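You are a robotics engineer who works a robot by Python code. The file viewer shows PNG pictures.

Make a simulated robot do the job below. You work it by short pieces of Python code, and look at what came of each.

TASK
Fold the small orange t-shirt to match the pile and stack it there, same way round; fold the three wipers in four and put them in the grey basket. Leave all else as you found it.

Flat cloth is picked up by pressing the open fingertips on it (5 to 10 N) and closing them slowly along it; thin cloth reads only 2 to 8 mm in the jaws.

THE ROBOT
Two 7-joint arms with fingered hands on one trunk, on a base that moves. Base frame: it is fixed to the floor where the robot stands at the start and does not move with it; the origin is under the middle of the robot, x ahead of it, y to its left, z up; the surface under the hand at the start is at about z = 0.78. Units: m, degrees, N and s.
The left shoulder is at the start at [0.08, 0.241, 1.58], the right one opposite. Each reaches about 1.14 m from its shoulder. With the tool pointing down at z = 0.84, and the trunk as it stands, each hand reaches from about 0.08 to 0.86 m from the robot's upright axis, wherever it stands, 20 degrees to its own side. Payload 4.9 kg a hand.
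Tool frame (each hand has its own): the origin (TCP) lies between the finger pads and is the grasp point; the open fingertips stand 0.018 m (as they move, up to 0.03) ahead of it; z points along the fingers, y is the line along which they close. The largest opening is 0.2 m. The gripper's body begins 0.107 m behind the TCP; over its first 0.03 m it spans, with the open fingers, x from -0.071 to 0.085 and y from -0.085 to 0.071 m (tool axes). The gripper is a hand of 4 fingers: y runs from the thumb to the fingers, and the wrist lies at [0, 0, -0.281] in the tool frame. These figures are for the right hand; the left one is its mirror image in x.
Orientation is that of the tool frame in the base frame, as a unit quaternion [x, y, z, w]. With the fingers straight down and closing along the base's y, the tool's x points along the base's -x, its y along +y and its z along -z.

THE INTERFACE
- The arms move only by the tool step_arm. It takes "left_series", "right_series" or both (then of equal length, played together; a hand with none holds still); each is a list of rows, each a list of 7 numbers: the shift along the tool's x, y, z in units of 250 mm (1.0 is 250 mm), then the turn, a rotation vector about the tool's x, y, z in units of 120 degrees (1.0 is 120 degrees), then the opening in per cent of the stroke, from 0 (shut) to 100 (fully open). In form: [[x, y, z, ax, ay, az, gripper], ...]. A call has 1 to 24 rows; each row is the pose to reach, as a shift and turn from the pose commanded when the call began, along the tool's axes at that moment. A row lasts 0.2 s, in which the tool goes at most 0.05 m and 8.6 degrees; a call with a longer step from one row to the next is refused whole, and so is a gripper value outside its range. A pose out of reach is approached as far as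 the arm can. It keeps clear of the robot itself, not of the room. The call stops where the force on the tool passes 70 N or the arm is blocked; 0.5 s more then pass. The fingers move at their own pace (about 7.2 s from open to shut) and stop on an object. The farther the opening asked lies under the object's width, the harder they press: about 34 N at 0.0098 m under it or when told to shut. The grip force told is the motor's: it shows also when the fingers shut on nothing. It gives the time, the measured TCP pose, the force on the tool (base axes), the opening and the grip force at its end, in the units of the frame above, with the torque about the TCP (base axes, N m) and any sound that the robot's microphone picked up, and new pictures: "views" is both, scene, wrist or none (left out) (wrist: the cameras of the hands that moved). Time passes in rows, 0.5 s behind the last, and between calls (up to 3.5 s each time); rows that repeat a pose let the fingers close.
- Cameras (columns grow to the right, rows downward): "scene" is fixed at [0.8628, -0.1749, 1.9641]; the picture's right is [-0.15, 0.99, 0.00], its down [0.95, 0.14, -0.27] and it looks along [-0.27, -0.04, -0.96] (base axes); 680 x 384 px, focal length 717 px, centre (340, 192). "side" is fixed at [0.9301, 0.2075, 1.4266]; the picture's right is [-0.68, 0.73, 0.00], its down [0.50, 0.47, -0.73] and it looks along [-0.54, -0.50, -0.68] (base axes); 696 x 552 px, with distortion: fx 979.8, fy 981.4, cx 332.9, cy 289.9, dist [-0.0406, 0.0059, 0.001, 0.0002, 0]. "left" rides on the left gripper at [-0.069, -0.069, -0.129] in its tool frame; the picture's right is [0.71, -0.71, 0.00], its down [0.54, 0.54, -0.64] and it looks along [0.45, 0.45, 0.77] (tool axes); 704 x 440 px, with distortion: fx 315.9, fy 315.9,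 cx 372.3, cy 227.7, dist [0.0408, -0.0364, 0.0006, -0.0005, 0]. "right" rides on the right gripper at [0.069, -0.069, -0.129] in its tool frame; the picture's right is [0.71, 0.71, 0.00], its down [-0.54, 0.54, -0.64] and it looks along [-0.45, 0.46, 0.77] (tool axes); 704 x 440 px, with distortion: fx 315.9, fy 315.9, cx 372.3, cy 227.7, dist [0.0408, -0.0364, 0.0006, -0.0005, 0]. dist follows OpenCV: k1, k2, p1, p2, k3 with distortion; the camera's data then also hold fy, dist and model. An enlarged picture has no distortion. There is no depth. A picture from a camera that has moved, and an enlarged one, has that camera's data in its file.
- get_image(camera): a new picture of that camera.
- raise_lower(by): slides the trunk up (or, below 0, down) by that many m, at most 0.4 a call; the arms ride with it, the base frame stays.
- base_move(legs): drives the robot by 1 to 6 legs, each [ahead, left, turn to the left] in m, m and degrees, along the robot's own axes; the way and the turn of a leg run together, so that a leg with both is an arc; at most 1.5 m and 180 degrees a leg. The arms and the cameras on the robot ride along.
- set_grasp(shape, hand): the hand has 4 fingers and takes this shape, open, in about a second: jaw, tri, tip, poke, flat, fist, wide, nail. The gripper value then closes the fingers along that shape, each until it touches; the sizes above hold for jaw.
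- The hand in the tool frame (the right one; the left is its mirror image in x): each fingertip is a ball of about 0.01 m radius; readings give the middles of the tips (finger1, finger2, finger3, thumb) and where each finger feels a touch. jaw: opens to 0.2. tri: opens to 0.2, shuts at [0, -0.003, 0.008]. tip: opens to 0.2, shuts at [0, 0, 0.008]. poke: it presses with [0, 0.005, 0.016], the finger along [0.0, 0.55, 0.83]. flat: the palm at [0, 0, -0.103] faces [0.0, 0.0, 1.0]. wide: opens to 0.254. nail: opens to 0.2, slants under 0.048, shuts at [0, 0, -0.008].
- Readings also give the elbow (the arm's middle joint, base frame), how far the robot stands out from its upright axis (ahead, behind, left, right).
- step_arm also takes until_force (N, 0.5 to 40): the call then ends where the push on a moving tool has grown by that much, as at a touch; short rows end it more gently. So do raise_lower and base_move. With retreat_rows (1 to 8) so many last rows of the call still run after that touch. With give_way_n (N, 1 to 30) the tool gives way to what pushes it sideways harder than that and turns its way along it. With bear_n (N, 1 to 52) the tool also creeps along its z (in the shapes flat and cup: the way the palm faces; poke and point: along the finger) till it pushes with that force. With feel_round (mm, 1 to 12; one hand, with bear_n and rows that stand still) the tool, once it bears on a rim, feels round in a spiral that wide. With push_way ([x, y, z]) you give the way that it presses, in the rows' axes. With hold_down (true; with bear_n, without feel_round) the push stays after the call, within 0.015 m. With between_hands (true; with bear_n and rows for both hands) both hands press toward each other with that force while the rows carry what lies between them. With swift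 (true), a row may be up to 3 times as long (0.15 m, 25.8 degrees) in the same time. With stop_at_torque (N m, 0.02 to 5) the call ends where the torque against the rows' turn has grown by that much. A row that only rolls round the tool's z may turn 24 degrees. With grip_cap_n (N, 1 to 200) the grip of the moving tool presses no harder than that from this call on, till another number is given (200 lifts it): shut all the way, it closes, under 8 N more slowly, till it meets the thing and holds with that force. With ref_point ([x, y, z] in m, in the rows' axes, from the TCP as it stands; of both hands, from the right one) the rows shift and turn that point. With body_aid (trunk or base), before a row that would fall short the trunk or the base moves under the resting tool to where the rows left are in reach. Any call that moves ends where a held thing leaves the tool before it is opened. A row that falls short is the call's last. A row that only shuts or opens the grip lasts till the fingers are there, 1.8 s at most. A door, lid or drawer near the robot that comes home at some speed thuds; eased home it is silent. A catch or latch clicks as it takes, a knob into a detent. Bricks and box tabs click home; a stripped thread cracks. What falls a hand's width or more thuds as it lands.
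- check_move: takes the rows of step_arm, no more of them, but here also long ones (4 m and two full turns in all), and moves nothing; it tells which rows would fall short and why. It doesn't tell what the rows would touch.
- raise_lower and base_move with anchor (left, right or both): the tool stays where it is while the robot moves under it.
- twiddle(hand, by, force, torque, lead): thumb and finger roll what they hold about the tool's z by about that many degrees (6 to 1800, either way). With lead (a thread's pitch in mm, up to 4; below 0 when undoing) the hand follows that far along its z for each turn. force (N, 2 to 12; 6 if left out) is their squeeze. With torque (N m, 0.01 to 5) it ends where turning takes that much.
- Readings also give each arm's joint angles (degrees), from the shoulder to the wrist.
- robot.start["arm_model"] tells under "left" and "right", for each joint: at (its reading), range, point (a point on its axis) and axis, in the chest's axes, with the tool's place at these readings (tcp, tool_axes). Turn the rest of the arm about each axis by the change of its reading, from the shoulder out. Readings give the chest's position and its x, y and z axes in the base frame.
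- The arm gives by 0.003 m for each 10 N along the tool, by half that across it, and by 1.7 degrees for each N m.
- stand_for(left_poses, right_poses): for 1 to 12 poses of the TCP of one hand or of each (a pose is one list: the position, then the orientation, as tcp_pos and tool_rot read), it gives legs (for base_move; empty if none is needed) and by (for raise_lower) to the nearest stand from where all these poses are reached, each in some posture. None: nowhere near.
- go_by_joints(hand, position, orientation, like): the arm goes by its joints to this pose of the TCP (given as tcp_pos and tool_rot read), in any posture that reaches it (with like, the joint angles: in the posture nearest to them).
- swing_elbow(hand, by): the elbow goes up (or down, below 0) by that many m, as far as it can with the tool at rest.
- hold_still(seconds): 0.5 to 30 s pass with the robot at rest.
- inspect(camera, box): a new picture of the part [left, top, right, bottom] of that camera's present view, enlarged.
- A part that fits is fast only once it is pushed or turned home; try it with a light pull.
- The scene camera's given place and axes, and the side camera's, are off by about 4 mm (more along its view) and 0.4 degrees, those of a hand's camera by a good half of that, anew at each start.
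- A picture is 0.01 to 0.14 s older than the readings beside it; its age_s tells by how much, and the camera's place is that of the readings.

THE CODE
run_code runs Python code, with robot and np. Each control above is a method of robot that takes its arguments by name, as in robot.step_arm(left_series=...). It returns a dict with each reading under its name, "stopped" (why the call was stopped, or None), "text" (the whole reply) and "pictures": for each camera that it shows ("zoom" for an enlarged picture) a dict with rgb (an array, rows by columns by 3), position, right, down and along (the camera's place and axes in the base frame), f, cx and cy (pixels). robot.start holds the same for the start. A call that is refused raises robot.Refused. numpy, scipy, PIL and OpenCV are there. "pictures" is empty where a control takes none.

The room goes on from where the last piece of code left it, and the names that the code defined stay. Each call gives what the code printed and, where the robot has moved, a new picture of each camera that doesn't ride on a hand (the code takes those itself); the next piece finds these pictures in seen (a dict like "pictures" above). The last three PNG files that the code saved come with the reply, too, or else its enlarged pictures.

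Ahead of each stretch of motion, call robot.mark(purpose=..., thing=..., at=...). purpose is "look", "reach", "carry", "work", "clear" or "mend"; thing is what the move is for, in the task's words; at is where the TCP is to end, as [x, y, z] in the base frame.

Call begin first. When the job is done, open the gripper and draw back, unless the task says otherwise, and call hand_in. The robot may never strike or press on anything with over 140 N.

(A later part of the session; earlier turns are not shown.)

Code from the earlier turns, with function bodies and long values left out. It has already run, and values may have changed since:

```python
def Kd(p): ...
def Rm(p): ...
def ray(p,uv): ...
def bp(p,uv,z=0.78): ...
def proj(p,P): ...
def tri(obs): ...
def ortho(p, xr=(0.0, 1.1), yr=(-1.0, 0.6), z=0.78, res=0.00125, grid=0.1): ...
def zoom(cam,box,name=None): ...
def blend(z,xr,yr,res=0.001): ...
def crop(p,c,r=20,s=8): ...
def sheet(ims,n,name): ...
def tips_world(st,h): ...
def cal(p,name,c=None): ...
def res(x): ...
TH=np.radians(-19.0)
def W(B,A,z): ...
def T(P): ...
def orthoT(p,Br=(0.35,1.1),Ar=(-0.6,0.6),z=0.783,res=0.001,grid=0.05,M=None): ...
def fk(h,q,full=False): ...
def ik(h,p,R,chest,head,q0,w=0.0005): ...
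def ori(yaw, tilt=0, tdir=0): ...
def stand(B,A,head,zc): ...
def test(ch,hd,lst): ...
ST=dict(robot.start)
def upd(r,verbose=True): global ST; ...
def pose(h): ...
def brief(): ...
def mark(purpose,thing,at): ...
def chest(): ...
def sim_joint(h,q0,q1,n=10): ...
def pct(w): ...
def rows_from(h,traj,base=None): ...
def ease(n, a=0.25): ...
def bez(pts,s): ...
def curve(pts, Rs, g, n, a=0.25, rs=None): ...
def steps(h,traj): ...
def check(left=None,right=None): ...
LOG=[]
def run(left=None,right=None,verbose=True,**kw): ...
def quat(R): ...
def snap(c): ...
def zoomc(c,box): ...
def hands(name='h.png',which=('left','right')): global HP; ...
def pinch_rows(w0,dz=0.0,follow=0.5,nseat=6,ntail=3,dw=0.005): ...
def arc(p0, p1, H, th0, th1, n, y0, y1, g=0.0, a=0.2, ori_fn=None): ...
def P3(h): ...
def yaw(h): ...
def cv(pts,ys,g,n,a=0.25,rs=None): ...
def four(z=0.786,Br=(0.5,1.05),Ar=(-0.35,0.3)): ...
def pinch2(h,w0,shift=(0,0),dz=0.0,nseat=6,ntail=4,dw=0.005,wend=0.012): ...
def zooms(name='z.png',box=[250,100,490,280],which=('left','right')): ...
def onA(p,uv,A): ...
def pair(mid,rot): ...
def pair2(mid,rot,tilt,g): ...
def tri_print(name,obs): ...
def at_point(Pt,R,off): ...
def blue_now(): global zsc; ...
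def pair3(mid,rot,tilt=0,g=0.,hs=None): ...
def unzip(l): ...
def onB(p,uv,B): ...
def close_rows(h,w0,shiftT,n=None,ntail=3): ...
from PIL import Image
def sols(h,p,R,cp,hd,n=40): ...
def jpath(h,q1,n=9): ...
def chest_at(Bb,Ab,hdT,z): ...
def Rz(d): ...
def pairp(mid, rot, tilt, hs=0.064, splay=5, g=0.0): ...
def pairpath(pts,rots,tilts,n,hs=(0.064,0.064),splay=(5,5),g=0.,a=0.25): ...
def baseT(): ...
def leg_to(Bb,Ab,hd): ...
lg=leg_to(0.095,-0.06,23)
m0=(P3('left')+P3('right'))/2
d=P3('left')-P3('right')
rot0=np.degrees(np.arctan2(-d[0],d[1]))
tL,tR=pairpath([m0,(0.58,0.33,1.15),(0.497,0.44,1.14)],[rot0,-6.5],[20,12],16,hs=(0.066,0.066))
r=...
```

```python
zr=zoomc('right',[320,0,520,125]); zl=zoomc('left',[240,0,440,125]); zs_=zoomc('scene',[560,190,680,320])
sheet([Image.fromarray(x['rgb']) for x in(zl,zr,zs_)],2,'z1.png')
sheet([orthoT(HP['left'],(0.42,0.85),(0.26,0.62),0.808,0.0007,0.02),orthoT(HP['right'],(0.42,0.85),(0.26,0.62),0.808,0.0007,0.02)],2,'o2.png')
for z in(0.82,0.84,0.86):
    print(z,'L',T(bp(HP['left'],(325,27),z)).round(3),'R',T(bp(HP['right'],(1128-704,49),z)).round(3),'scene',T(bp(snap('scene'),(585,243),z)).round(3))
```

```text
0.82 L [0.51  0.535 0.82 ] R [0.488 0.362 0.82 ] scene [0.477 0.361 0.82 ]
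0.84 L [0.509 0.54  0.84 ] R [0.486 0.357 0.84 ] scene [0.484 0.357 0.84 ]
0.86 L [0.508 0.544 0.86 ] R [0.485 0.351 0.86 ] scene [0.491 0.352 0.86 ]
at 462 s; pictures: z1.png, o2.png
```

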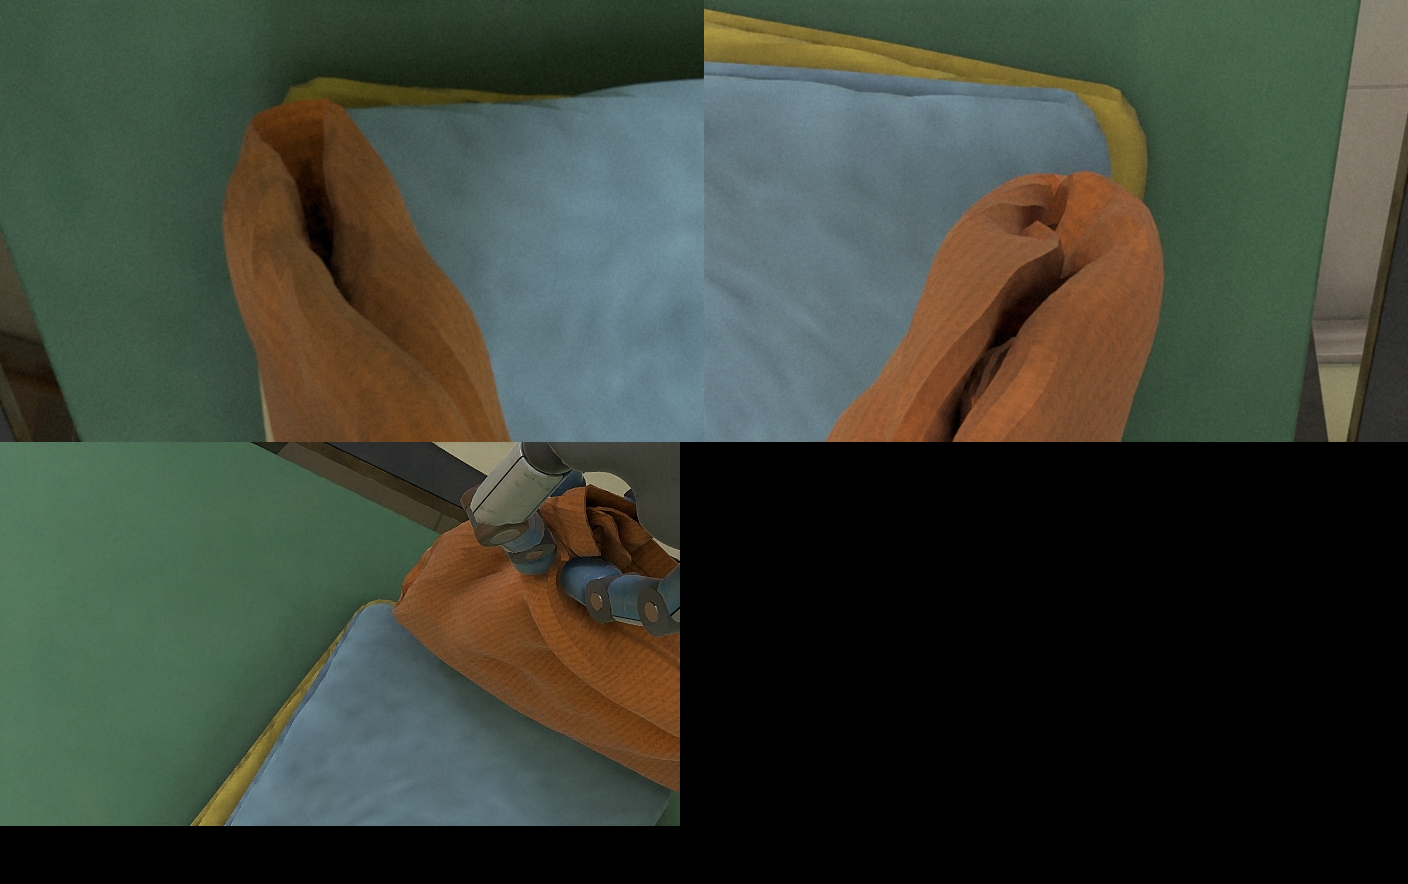

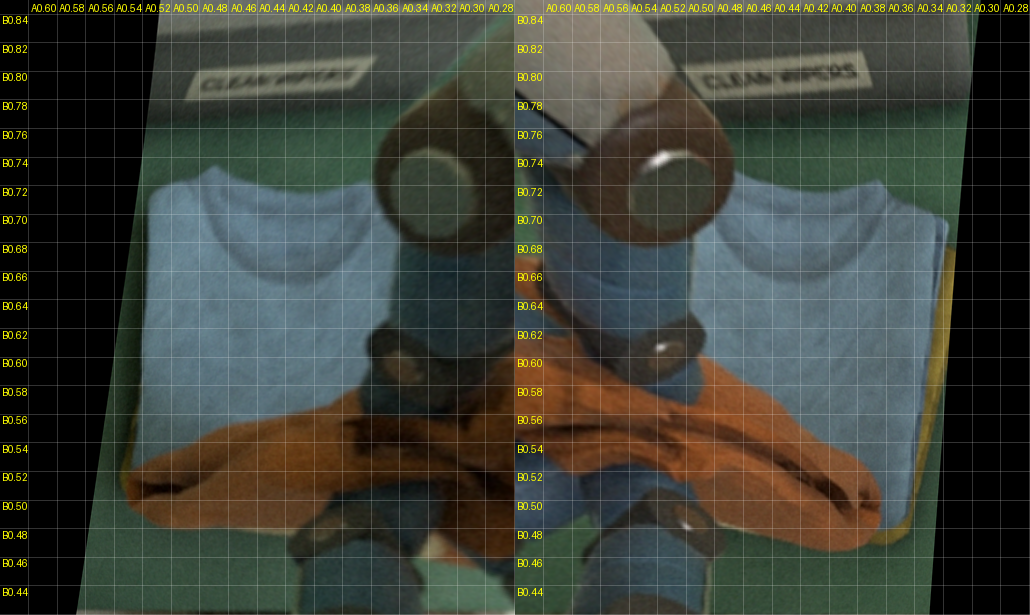

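```python
mark('carry','orange t-shirt (folded) onto the pile',W(0.668,0.413,0.842))
m0=(P3('left')+P3('right'))/2
tL,tR=pairpath([m0,(0.498,0.431,1.02),(0.499,0.432,0.985),(0.54,0.427,0.985),(0.60,0.421,0.96),(0.655,0.414,0.90),(0.667,0.413,0.845)],[-6.5,-6],[12,2,-12,-22],24,hs=(0.066,0.066),a=0.2)
r=check(tL,tR)
if 'every row' in r['text']: run(tL,tR)
hands()
zp=zoomc('scene',[470,220,680,384]); Image.fromarray(zp['rgb']).save('z1.png')
```

```text
left max step (np.float64(0.0132), np.float64(2.0))
right max step (np.float64(0.0132), np.float64(2.0))
every row is in reach
left fingertips at the last pose, as now bent (base frame): [[0.785, 0.249, 0.843], [0.78, 0.232, 0.844], [0.796, 0.219, 0.836], [0.805, 0.239, 0.833]]
right fingertips at the last pose, as now bent (base frame): [[0.723, 0.111, 0.843], [0.73, 0.126, 0.844], [0.749, 0.119, 0.836], [0.74, 0.1, 0.833]]
t 467.0 stopped: None | base [0.0705, -0.0897, 4.1] chest z 1.4205
  left [0.674  0.4786 0.8465] yaw -138 z [-0.38 -0.05 -0.93] w 0.0191 gf 25.4 F [-2.4  0.   6.7] q [24, 71, -103, 47, 88, -90, -138] el [0.39 0.47 1.27]
  right [0.6607 0.348  0.8472] yaw 126 z [-0.36  0.13 -0.92] w 0.0168 gf 25.5 F [-2.1  0.5  6.4] q [0, 58, -74, 52, 78, -81, -59] el [ 0.6  -0.07  1.19]
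at 468 s; pictures: scene, side, h.png, z1.png
```

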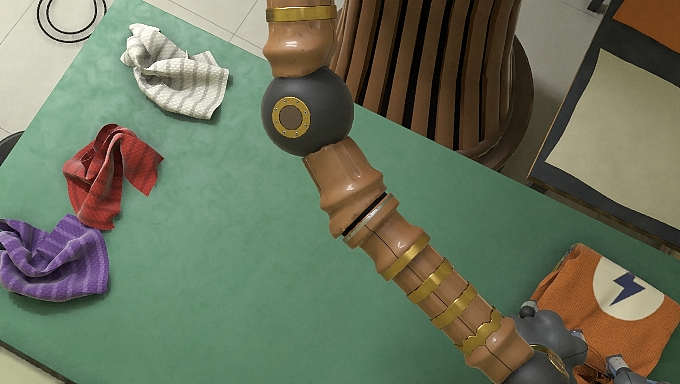

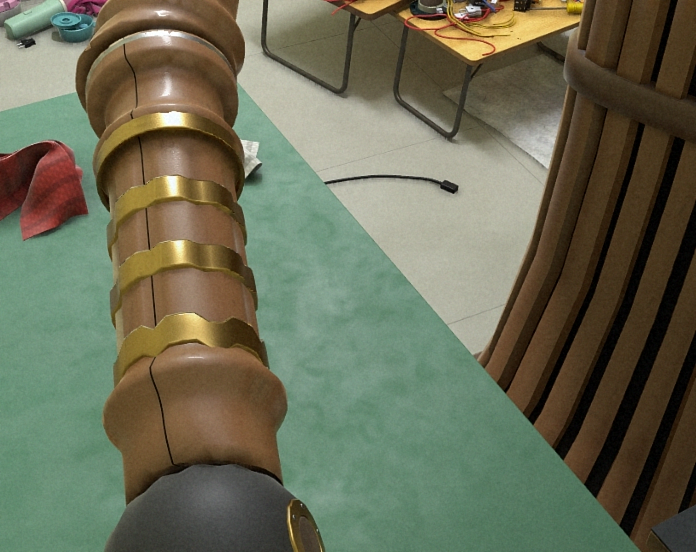

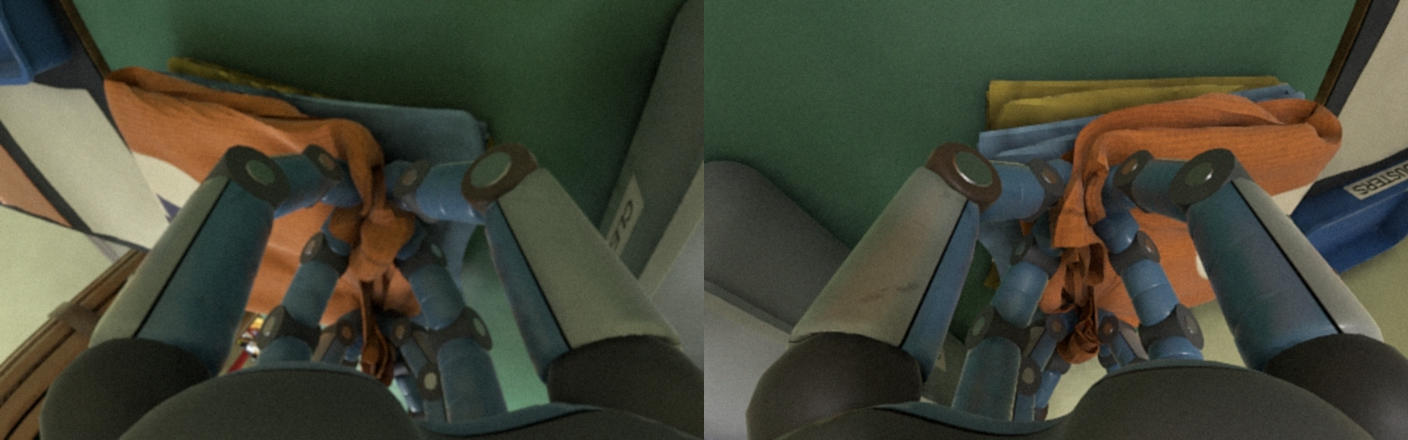

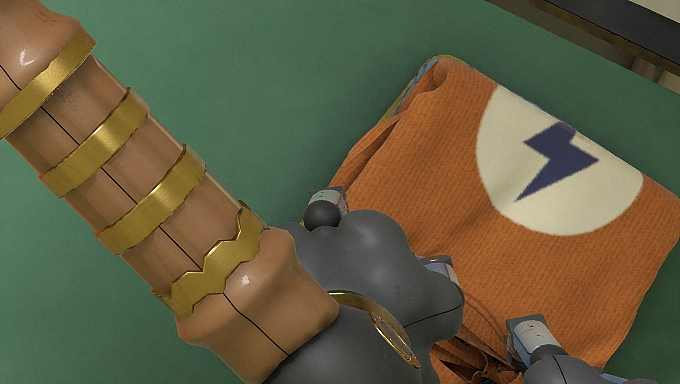

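```python
mark('clear','orange t-shirt',W(0.68,0.41,0.96))
m0=(P3('left')+P3('right'))/2
tL,tR=pairpath([m0,m0+[0.004,0,0.010]],[-6,-6],[-22,-20],6,hs=(0.066,0.069),g=pct(0.045))
a,b=pairpath([m0+[0.004,0,0.010],(0.695,0.410,0.862),(0.708,0.409,0.88),(0.70,0.41,0.92),(0.67,0.41,0.96)],[-6,-6],[-20,-10,-4,0],14,hs=(0.069,0.072),g=pct(0.045))
tL+=a; tR+=b
r=check(tL,tR)
if 'every row' in r['text']: run(tL,tR)
hands()
sheet([orthoT(HP['left'],(0.42,0.85),(0.26,0.62),0.835,0.0007,0.02),orthoT(HP['right'],(0.42,0.85),(0.26,0.62),0.835,0.0007,0.02)],2,'o2.png')
zp=zoomc('scene',[470,220,680,384]); Image.fromarray(zp['rgb']).save('z1.png')
```

```text
left max step (np.float64(0.0108), np.float64(2.6))
right max step (np.float64(0.0108), np.float64(2.6))
every row is in reach
left fingertips at the last pose, as now bent (base frame): [[0.791, 0.249, 0.952], [0.786, 0.233, 0.954], [0.802, 0.22, 0.954], [0.812, 0.239, 0.951]]
right fingertips at the last pose, as now bent (base frame): [[0.723, 0.103, 0.953], [0.728, 0.116, 0.952], [0.749, 0.109, 0.953], [0.742, 0.09, 0.949]]
t 474.1 stopped: None | base [0.0705, -0.0898, 4.1] chest z 1.4212
  left [0.6781 0.4813 0.9583] yaw -141 z [-0.02 -0.09 -1.  ] w 0.045 gf 0.1 F [-1.  -0.1 -2.1] q [45, 78, -98, 83, 84, -80, -125] el [0.28 0.58 1.32]
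  right [0.6623 0.3376 0.9571] yaw 129 z [ 0.01  0.08 -1.  ] w 0.0444 gf 0.0 F [ 1.3 -0.1 -0.4] q [8, 64, -81, 81, 62, -89, -35] el [ 0.64 -0.1   1.23]
at 474 s; pictures: scene, side, h.png, o2.png, z1.png
```

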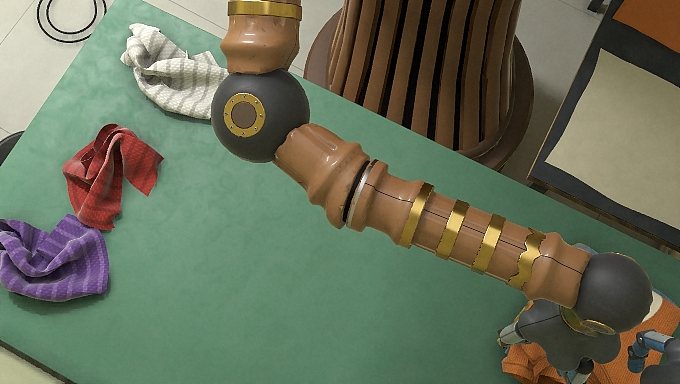

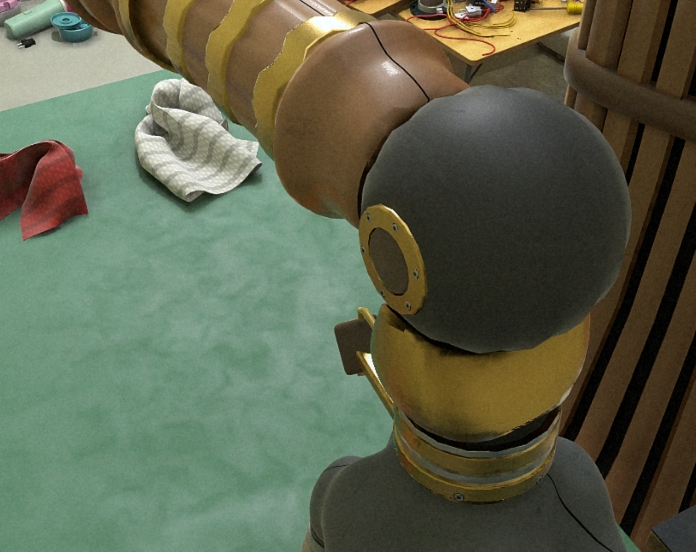

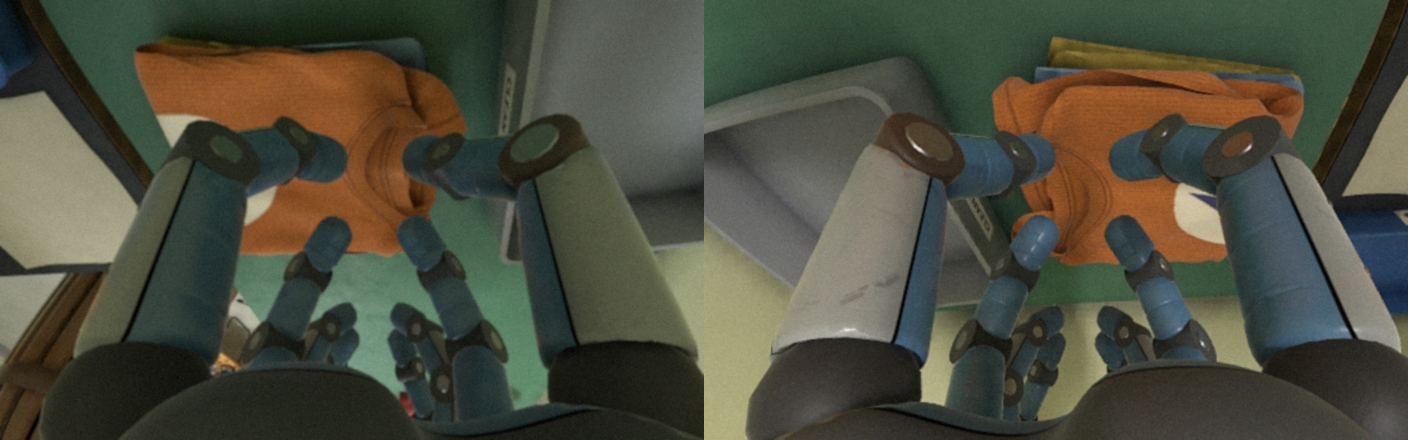

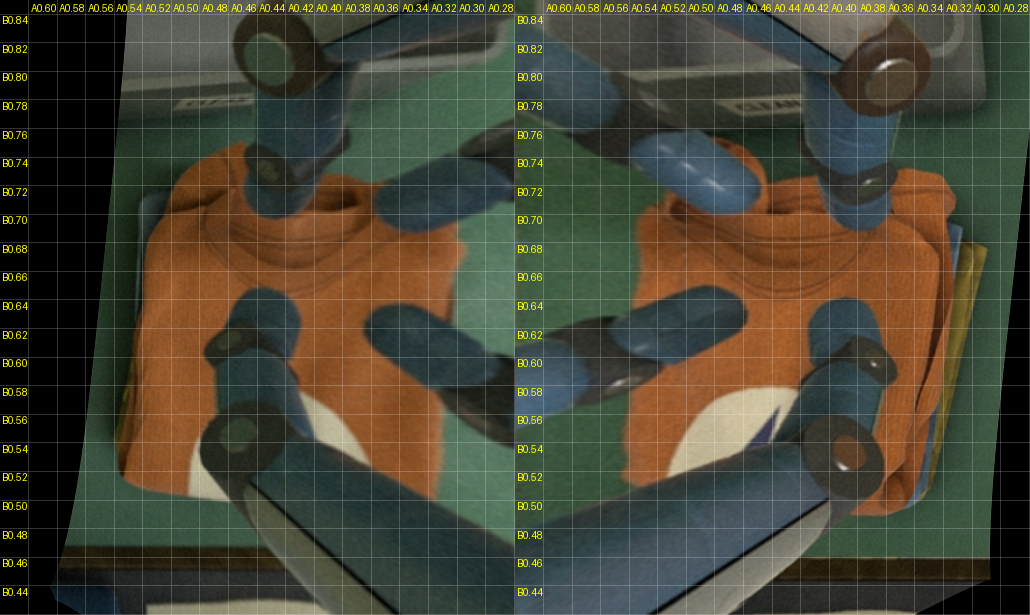

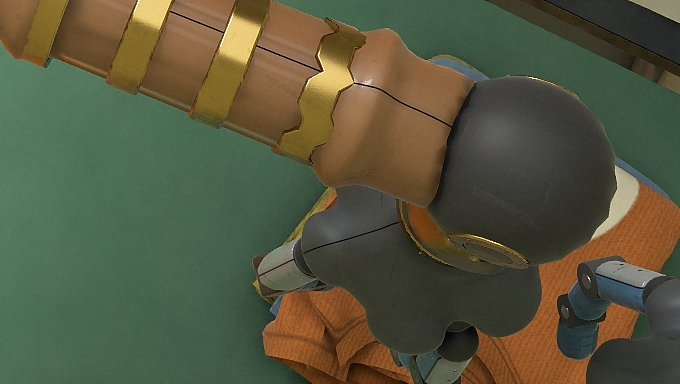

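```python
ZR=zoomc('scene',[40,110,200,240]); ZP=zoomc('scene',[0,195,140,315]); ZW=zoomc('scene',[105,10,245,130])
ZWs=zoomc('side',[115,65,275,210]); ZRs=zoomc('side',[0,125,130,250])
Image.fromarray(ZR['rgb']).save('z1.png'); Image.fromarray(ZP['rgb']).save('z2.png')
sheet([Image.fromarray(x['rgb']) for x in(ZW,ZWs)],2,'z3.png')
```

```text
at 474 s; pictures: z1.png, z2.png, z3.png
```

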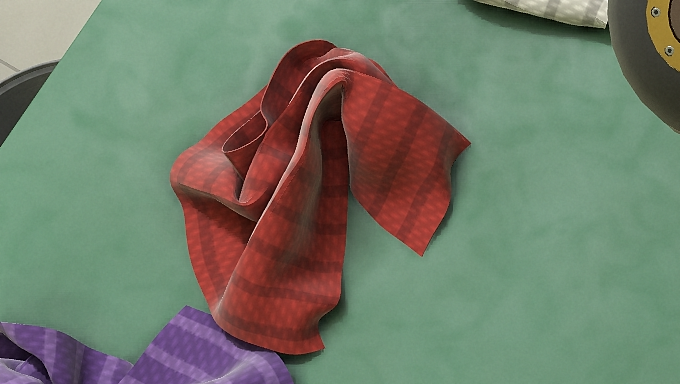

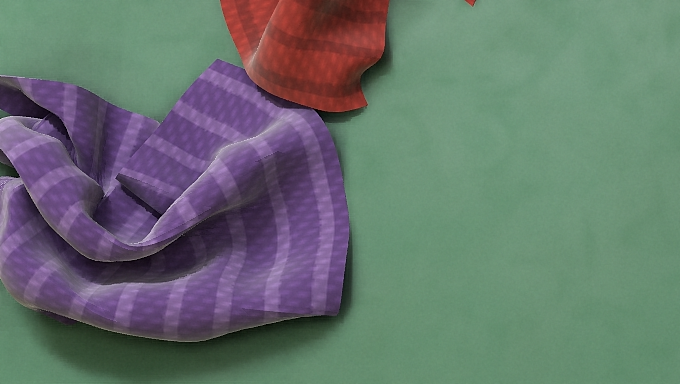

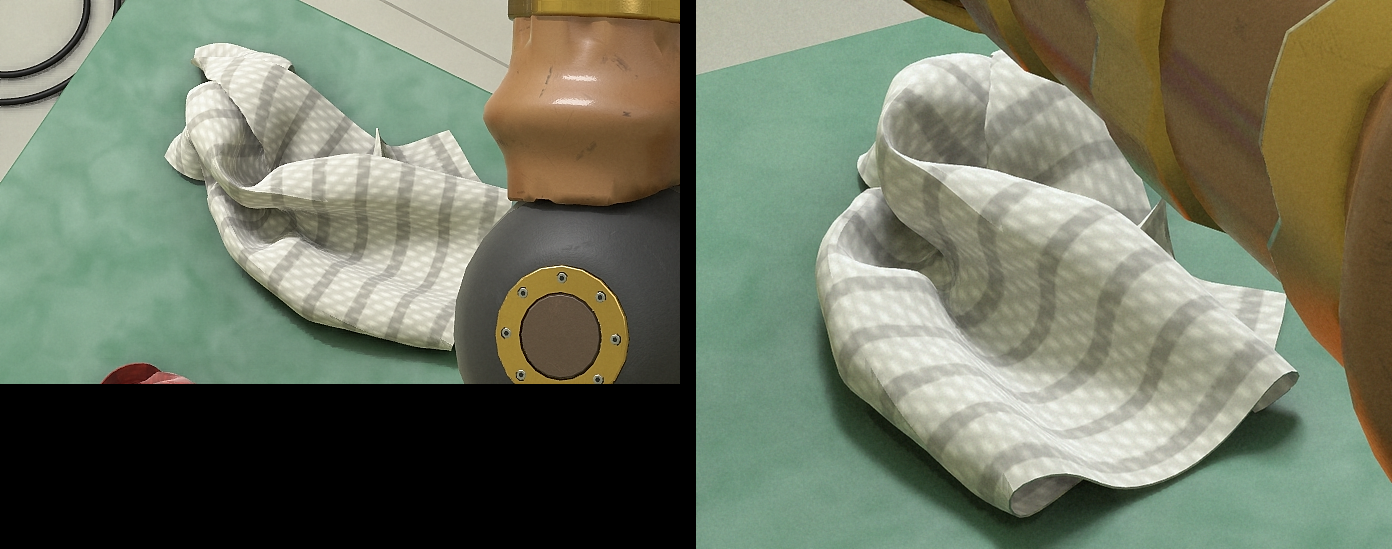

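```python
Image.fromarray(ZRs['rgb']).save('z1.png')
sheet([orthoT(ZR,(0.60,0.88),(-0.54,-0.28),0.783,0.0004,0.02),orthoT(ZRs,(0.60,0.88),(-0.54,-0.28),0.783,0.0004,0.02)],2,'o2.png')
```

```text
at 474 s; pictures: z1.png, o2.png
```

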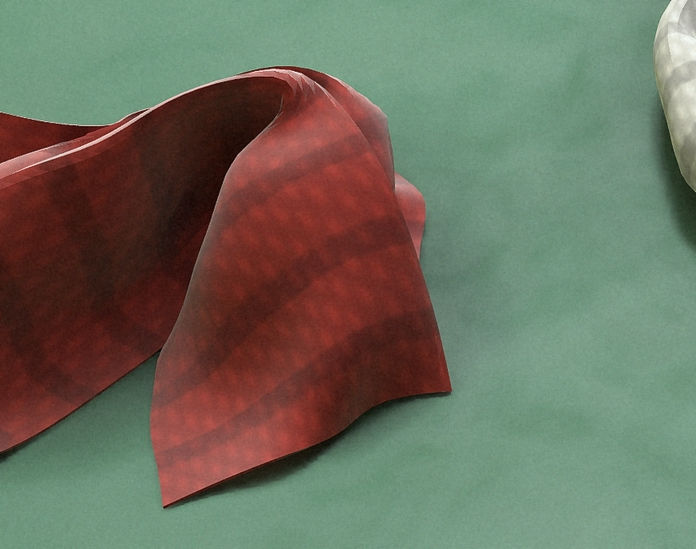

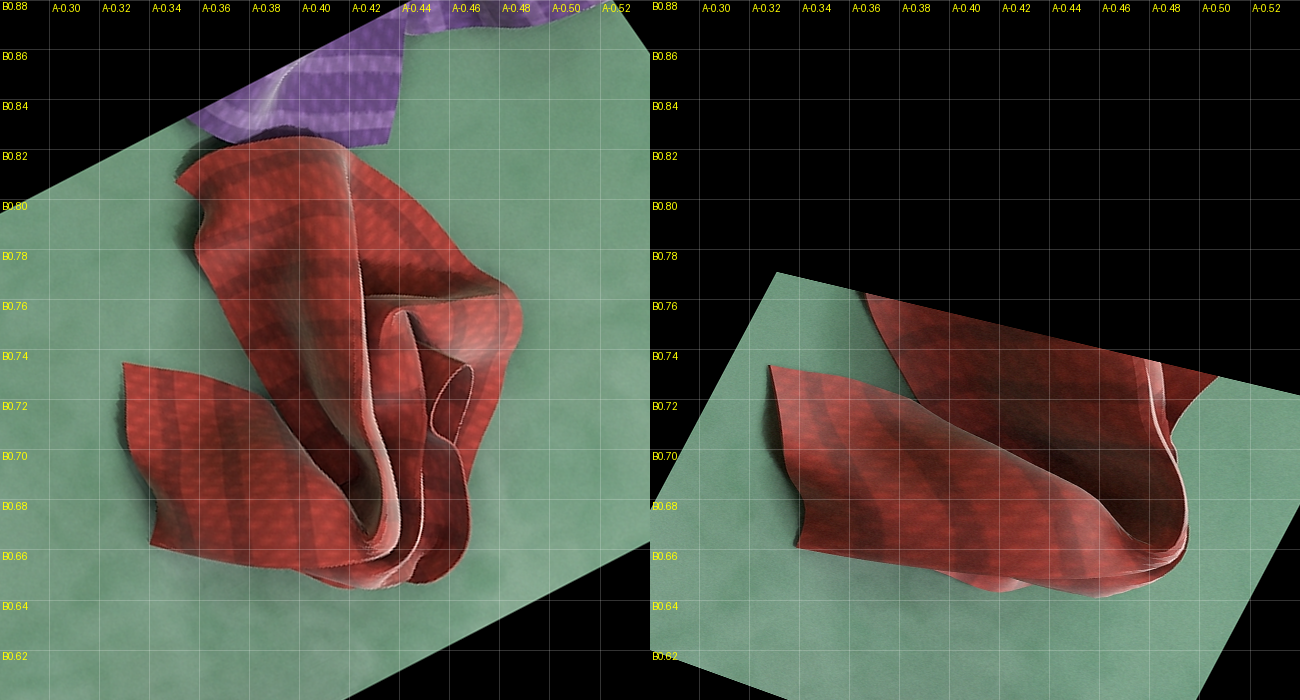

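```python
mark('reach','red wiper (first corner)',W(0.709,-0.353,0.80))
r=upd(robot.base_move(legs=[[0,0,-33]]),False); brief(); print(baseT())
zp=zoomc('scene',[470,220,680,384]); ZPILE=zp
n=22
tL=cv([P3('left'),(0.80,-0.12,0.96),(0.72,-0.34,0.95),(0.709,-0.353,0.86)],[yaw('left'),-143],pct(0.042),n)
tR=cv([P3('right'),(0.78,-0.28,0.97),(0.76,-0.56,0.98)],[yaw('right'),125],pct(0.042),n)
r=check(tL,tR)
print([round(float(np.linalg.norm(a[0]-b[0])),2) for a,b in zip(tL,tR)])
Image.fromarray(zp['rgb']).save('z1.png')
```

```text
t 476.5 stopped: None | base [0.0741, -0.0938, -29.4] chest z 1.4212
  left [0.8805 0.0739 0.9582] yaw -174 z [-0.06 -0.06 -1.  ] w 0.0451 gf 0.1 F [ 0.1  1.  -0.1] q [45, 78, -98, 83, 84, -80, -125] el [0.6  0.38 1.32]
  right [ 0.7887 -0.0376  0.957 ] yaw 96 z [ 0.05  0.06 -1.  ] w 0.0444 gf 0.1 F [-0.5 -0.9 -1.3] q [8, 64, -81, 81, 62, -89, -35] el [ 0.53 -0.4   1.23]
[  0.10060122  -0.06456504 -10.4       ]
left max step (np.float64(0.0272), np.float64(5.2))
right max step (np.float64(0.029), np.float64(4.8))
every row is in reach
left fingertips at the last pose, as now bent (base frame): [[0.546, -0.535, 0.852], [0.526, -0.575, 0.852], [0.566, -0.595, 0.852], [0.587, -0.555, 0.852]]
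right fingertips at the last pose, as now bent (base frame): [[0.506, -0.786, 0.971], [0.528, -0.745, 0.971], [0.568, -0.768, 0.971], [0.546, -0.808, 0.97]]
[0.14, 0.14, 0.14, 0.14, 0.14, 0.14, 0.14, 0.14, 0.14, 0.14, 0.15, 0.15, 0.15, 0.16, 0.17, 0.17, 0.18, 0.2, 0.21, 0.22, 0.24, 0.24]
at 477 s; pictures: scene, side, z1.png
```

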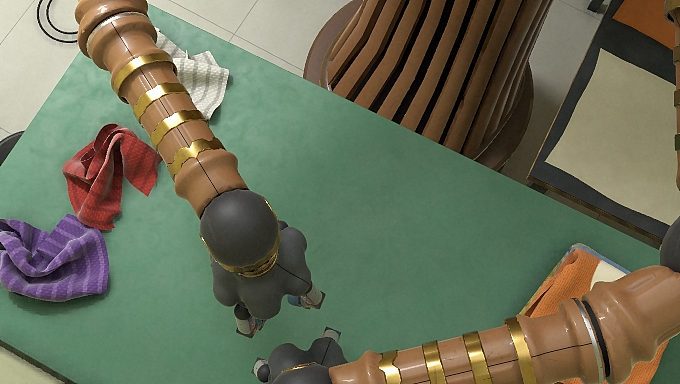

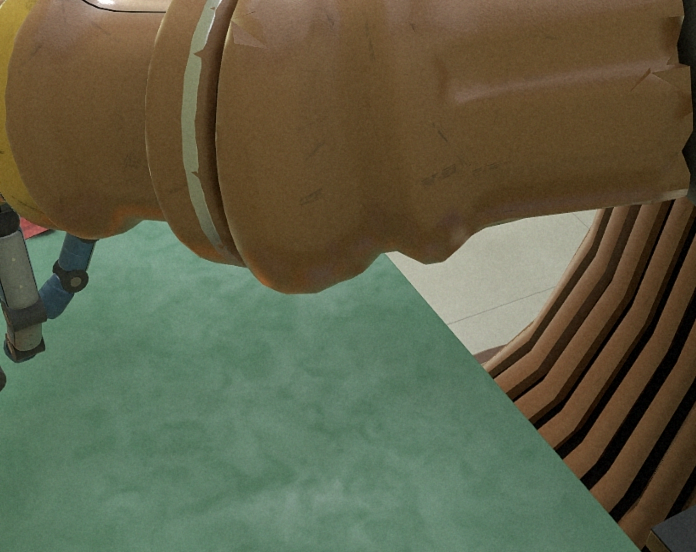

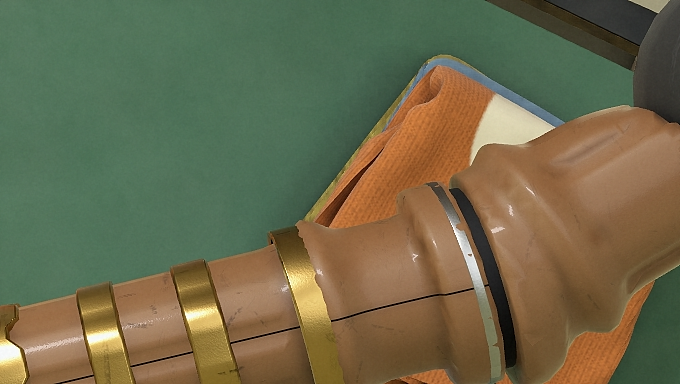

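```python
tR=cv([P3('right'),(0.77,-0.28,0.97),(0.77,-0.55,0.98)],[yaw('right'),125],pct(0.042),17); tR+=[tR[-1]]*5
print([round(float(np.linalg.norm(a[0]-b[0])),2) for a,b in zip(tL,tR)])
r=check(tL,tR)
if 'every row' in r['text']: run(tL,tR)
hands()
sheet([orthoT(HP['left'],(0.60,0.88),(-0.54,-0.26),0.783,0.0004,0.02),orthoT(zoomc('scene',[470,220,680,384]),(0.44,0.80),(0.26,0.60),0.838,0.0005,0.02)],2,'o2.png')
print([T(x).round(3) for x in tips_world(ST,'left')])
```

```text
[0.15, 0.15, 0.16, 0.17, 0.18, 0.18, 0.19, 0.2, 0.21, 0.22, 0.23, 0.24, 0.26, 0.27, 0.27, 0.27, 0.26, 0.24, 0.24, 0.23, 0.24, 0.24]
left max step (np.float64(0.0272), np.float64(5.2))
right max step (np.float64(0.0368), np.float64(4.8))
every row is in reach
left fingertips at the last pose, as now bent (base frame): [[0.546, -0.535, 0.852], [0.526, -0.575, 0.852], [0.566, -0.595, 0.852], [0.587, -0.555, 0.852]]
right fingertips at the last pose, as now bent (base frame): [[0.519, -0.78, 0.971], [0.541, -0.739, 0.971], [0.581, -0.762, 0.971], [0.559, -0.802, 0.97]]
t 482.0 stopped: None | base [0.0741, -0.0938, -29.3] chest z 1.4207
  left [ 0.7106 -0.3533  0.8596] yaw -143 z [ 0. -0. -1.] w 0.0413 gf 0.0 F [-1.7 -0.2  2.3] q [-1, 68, -96, 68, 71, -77, -60] el [0.61 0.04 1.25]
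  right [ 0.7712 -0.5495  0.9788] yaw 125 z [ 0.  0. -1.] w 0.0418 gf 0.0 F [-1.  -0.  -0.4] q [52, 71, -88, 84, 71, -90, -103] el [ 0.37 -0.67  1.28]
[array([ 0.692, -0.328,  0.852]), array([ 0.686, -0.372,  0.852]), array([ 0.729, -0.377,  0.851]), array([ 0.736, -0.335,  0.851])]
at 482 s; pictures: scene, side, h.png, o2.png
```

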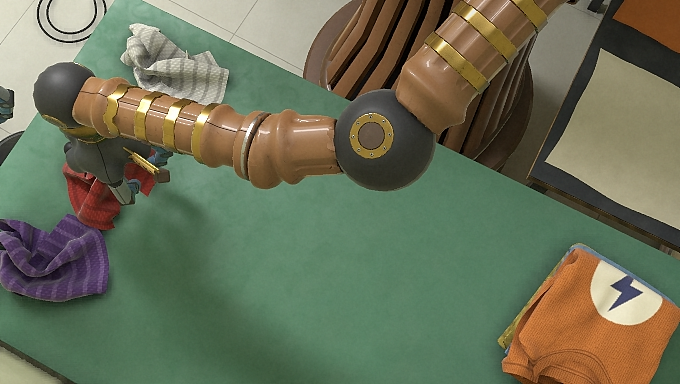

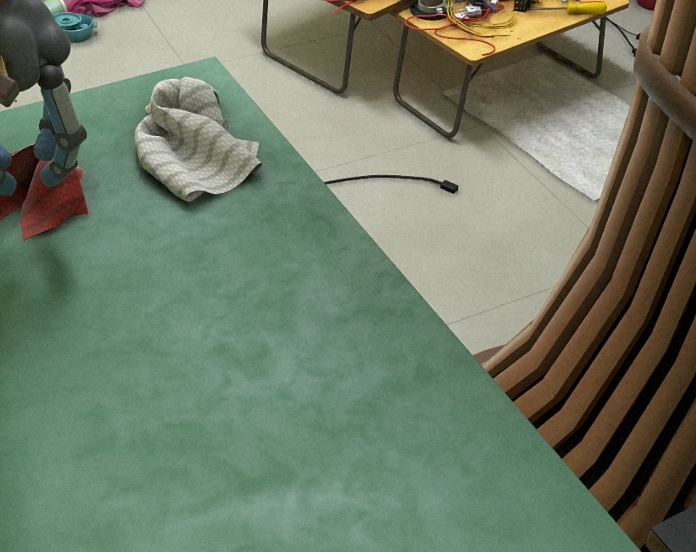

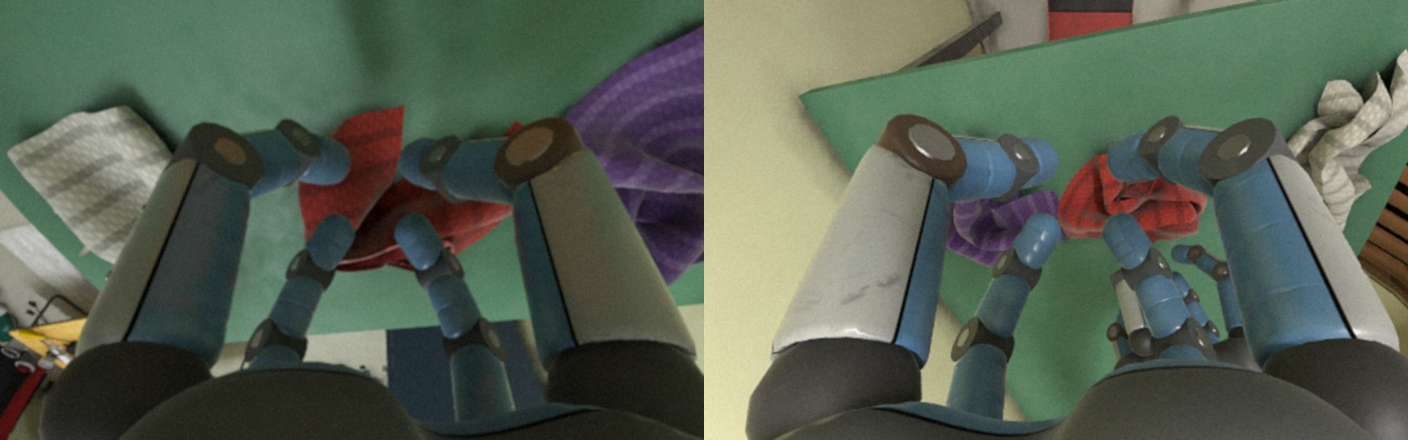

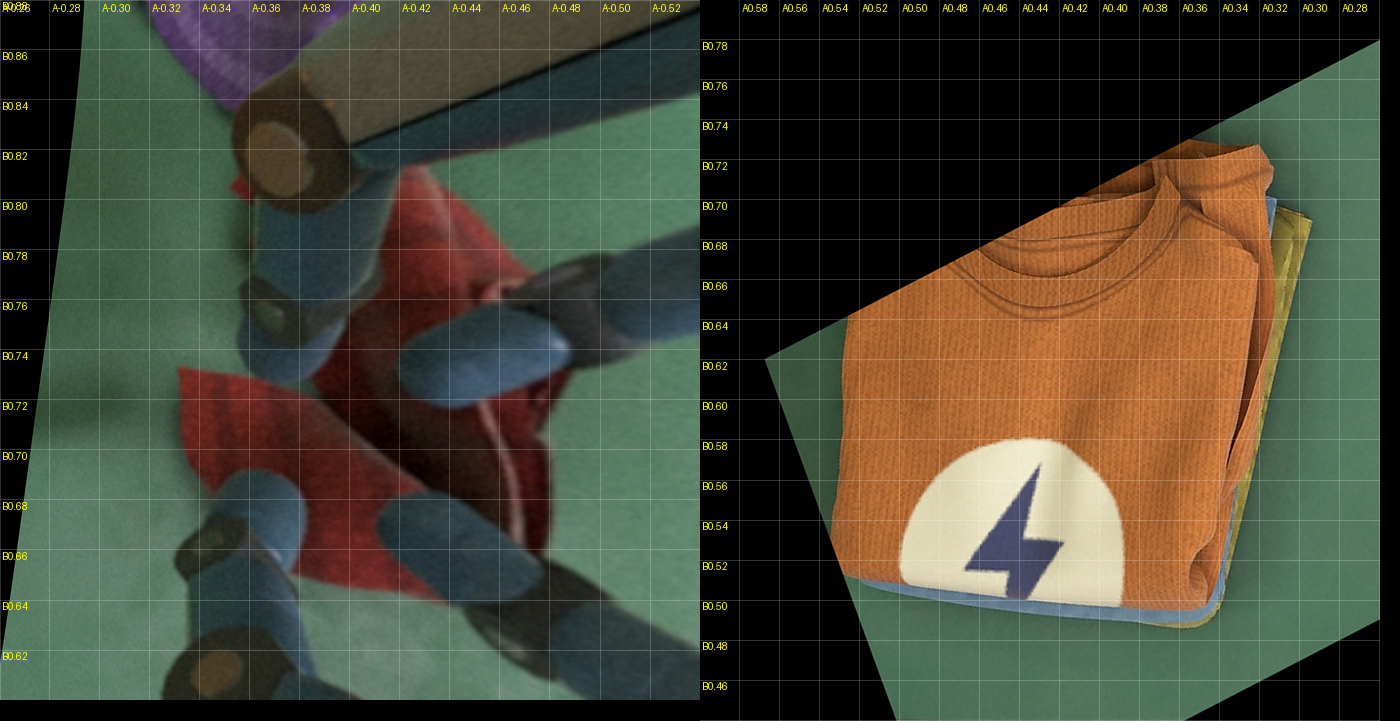

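```python
def seat_close(h,w0,shift=(0,0),F=8,dz=0.008,nseat=5):
    rows=[[0,0,min(1,(k+1)/3)*dz/0.25,0,0,0,pct(w0)] for k in range(nseat)]
    r=upd(robot.step_arm(**{h+'_series':rows},bear_n=F),False); LOG.append(r['text'])
    print('seat',P3(h).round(4),ST[h+'_wrist_force'])
    if ST[h+'_wrist_force'][2]<4.5: return False
    rows=pinch2(h,w0,shift=shift,nseat=1,ntail=3)
    for k,rw in enumerate(rows): rw[2]=min(1,k/8)*0.0015/0.25
    r=upd(robot.step_arm(**{h+'_series':rows},bear_n=F)); LOG.append(r['text']); return True
tL=cv([P3('left'),(0.705,-0.353,0.84),(0.705,-0.353,0.805)],[-143,-143],pct(0.042),7)
run(left=tL,verbose=False)
seat_close('left',0.042,shift=(-0.004,-0.004))
hands(which=('left',))
z1=zoomc('side',[0,100,180,260]); Image.fromarray(z1['rgb']).save('z1.png')
```

```text
seat [ 0.7042 -0.3527  0.8002] [-1.3, 1.4, 7.9]
t 488.8 stopped: None | base [0.0741, -0.0938, -29.3] chest z 1.4209
  left [ 0.7007 -0.3567  0.7958] yaw -143 z [ 0.  0. -1.] w 0.027 gf 25.2 F [1.1 3.1 9.4] q [-4, 64, -97, 62, 69, -72, -62] el [0.59 0.02 1.22]
  right [ 0.771  -0.5496  0.9791] yaw 125 z [ 0.  0. -1.] w 0.0418 gf 0.0 F [-0.9 -0.3 -0.5] q [52, 71, -88, 84, 71, -90, -103] el [ 0.37 -0.67  1.28]
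at 489 s; pictures: scene, side, h.png, z1.png
```

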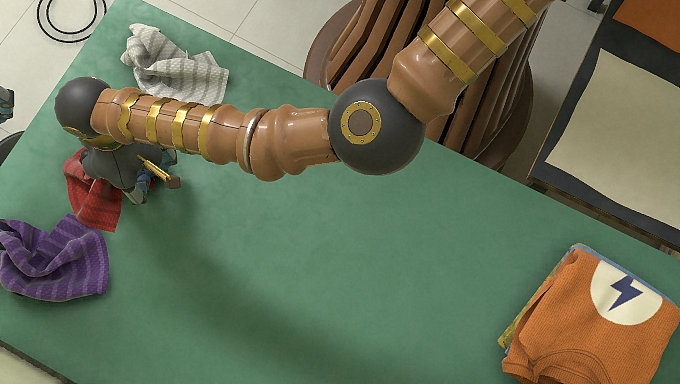

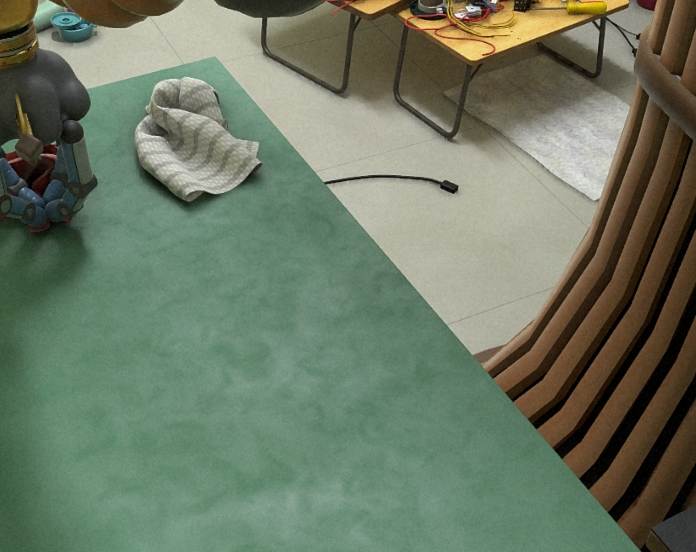

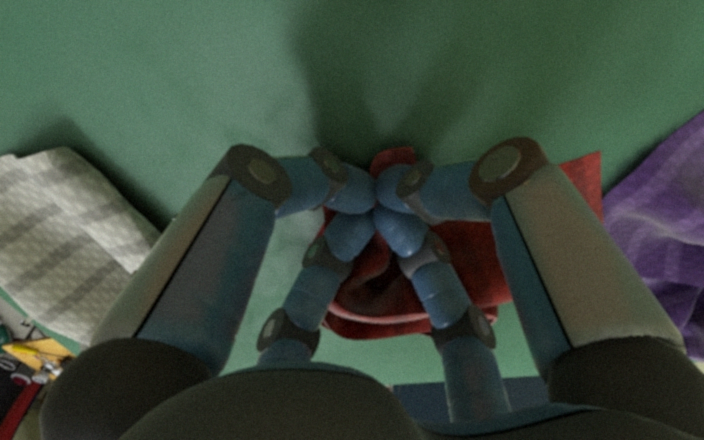

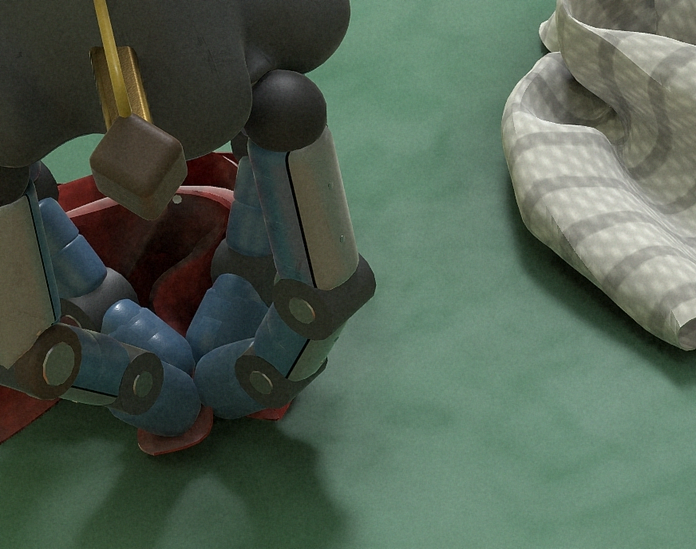

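```python
mark('work','red wiper (spread out)',W(0.72,-0.15,0.85))
tL=cv([P3('left'),(0.70,-0.35,0.84),(0.71,-0.27,0.85),(0.72,-0.15,0.85)],[-143,-140],0.,14)
run(left=tL)
hands()
z1=zoomc('side',[0,100,260,360]); z2=zoomc('scene',[30,100,300,300]); sheet([Image.fromarray(x['rgb']) for x in(z1,z2)],2,'z1.png')
```

```text
t 492.2 stopped: None | base [0.0741, -0.0938, -29.3] chest z 1.421
  left [ 0.7199 -0.1497  0.8472] yaw -140 z [-0.  0. -1.] w 0.0267 gf 25.0 F [ 0.6 -1.2 -0.8] q [27, 67, -105, 93, 65, -78, -58] el [0.62 0.24 1.24]
  right [ 0.7711 -0.5499  0.9788] yaw 125 z [ 0.  0. -1.] w 0.0418 gf 0.0 F [-0.6 -0.2 -1.6] q [52, 71, -88, 84, 71, -90, -103] el [ 0.37 -0.67  1.28]
at 492 s; pictures: scene, side, h.png, z1.png
```

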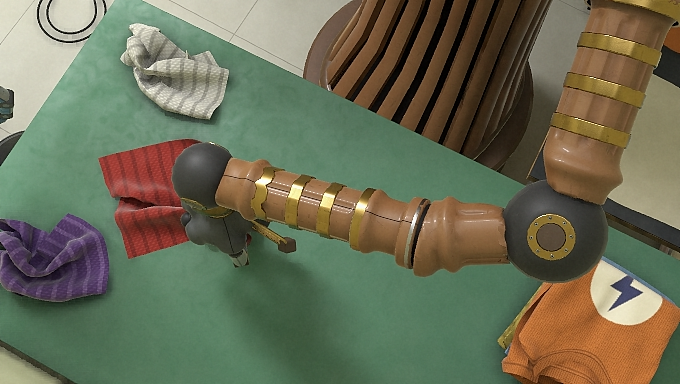

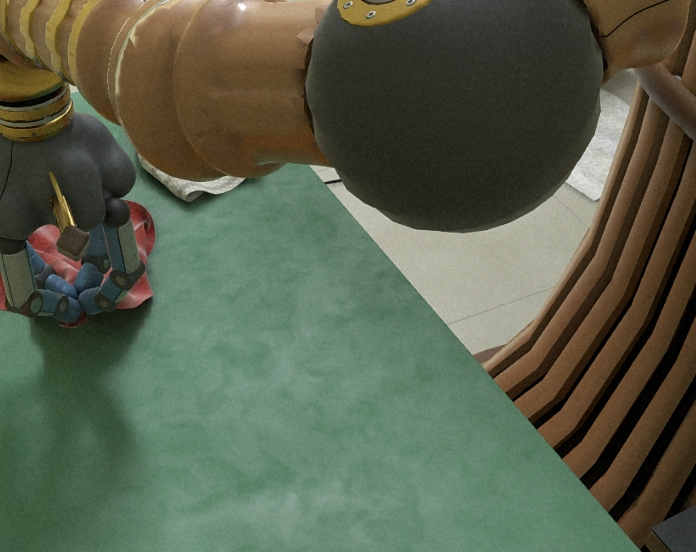

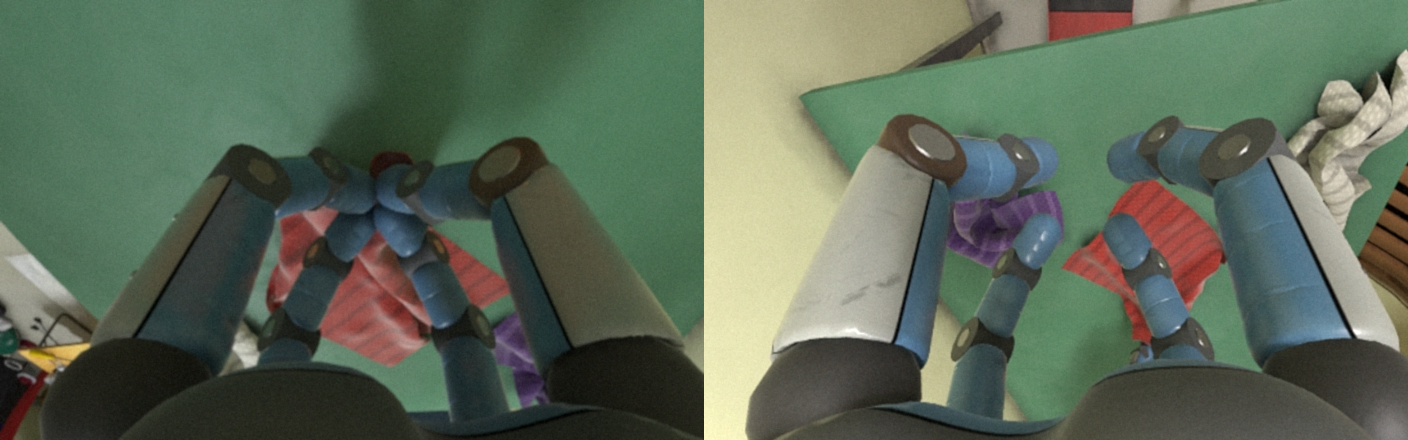

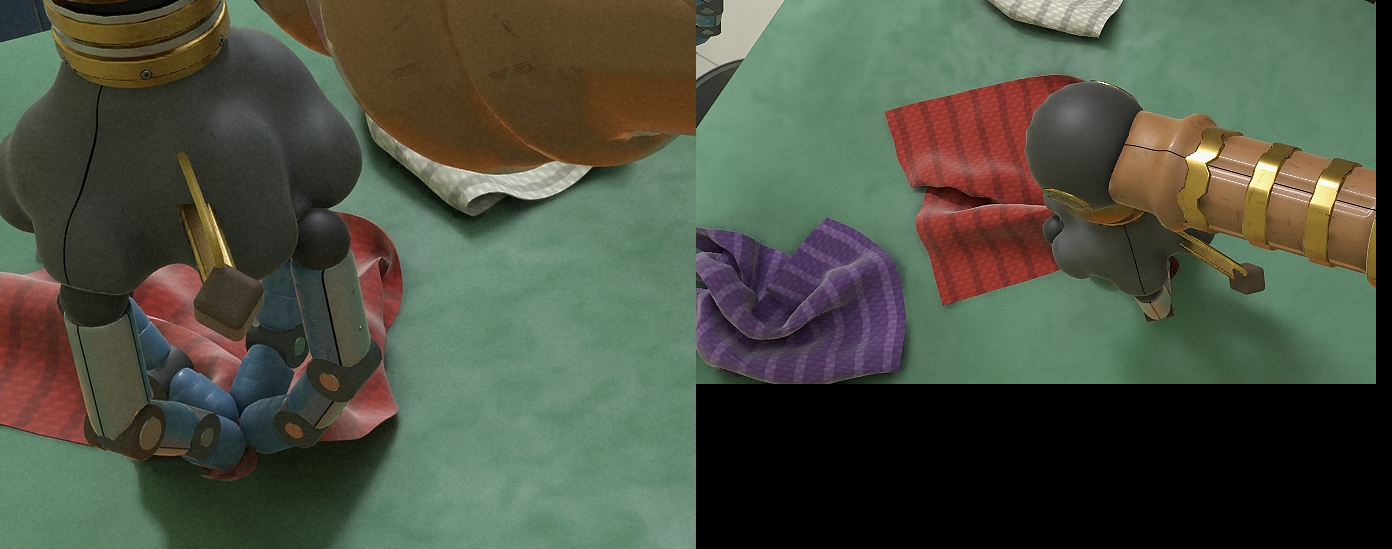

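```python
tL=cv([P3('left'),(0.77,-0.08,0.85),(0.80,0.03,0.83)],[-140,-135],0.,12)
tR=cv([P3('right'),(0.79,-0.42,0.96),(0.81,-0.30,0.93)],[125,135],pct(0.042),12)
r=check(tL,tR)
if 'every row' in r['text']: run(tL,tR)
hands(); four(0.782,(0.50,1.0),(-0.40,0.15))
```

```text
left max step (np.float64(0.0201), np.float64(0.5))
right max step (np.float64(0.026), np.float64(1.0))
every row is in reach
left fingertips at the last pose, as now bent (base frame): [[0.76, -0.222, 0.827], [0.755, -0.238, 0.827], [0.773, -0.239, 0.828], [0.778, -0.226, 0.826]]
right fingertips at the last pose, as now bent (base frame): [[0.64, -0.561, 0.923], [0.654, -0.519, 0.923], [0.696, -0.533, 0.923], [0.681, -0.574, 0.923]]
t 495.8 stopped: None | base [0.0741, -0.0938, -29.3] chest z 1.4202
  left [0.7993 0.03   0.8289] yaw -135 z [ 0.   -0.01 -1.  ] w 0.0267 gf 25.1 F [0.6 2.9 0.9] q [45, 69, -108, 90, 67, -73, -72] el [0.58 0.36 1.25]
  right [ 0.8095 -0.3003  0.9306] yaw 135 z [-0.  0. -1.] w 0.0418 gf 0.0 F [-0.3  0.4 -1.3] q [30, 67, -90, 82, 68, -87, -93] el [ 0.47 -0.55  1.25]
at 496 s; pictures: scene, side, h.png, o1.png
```

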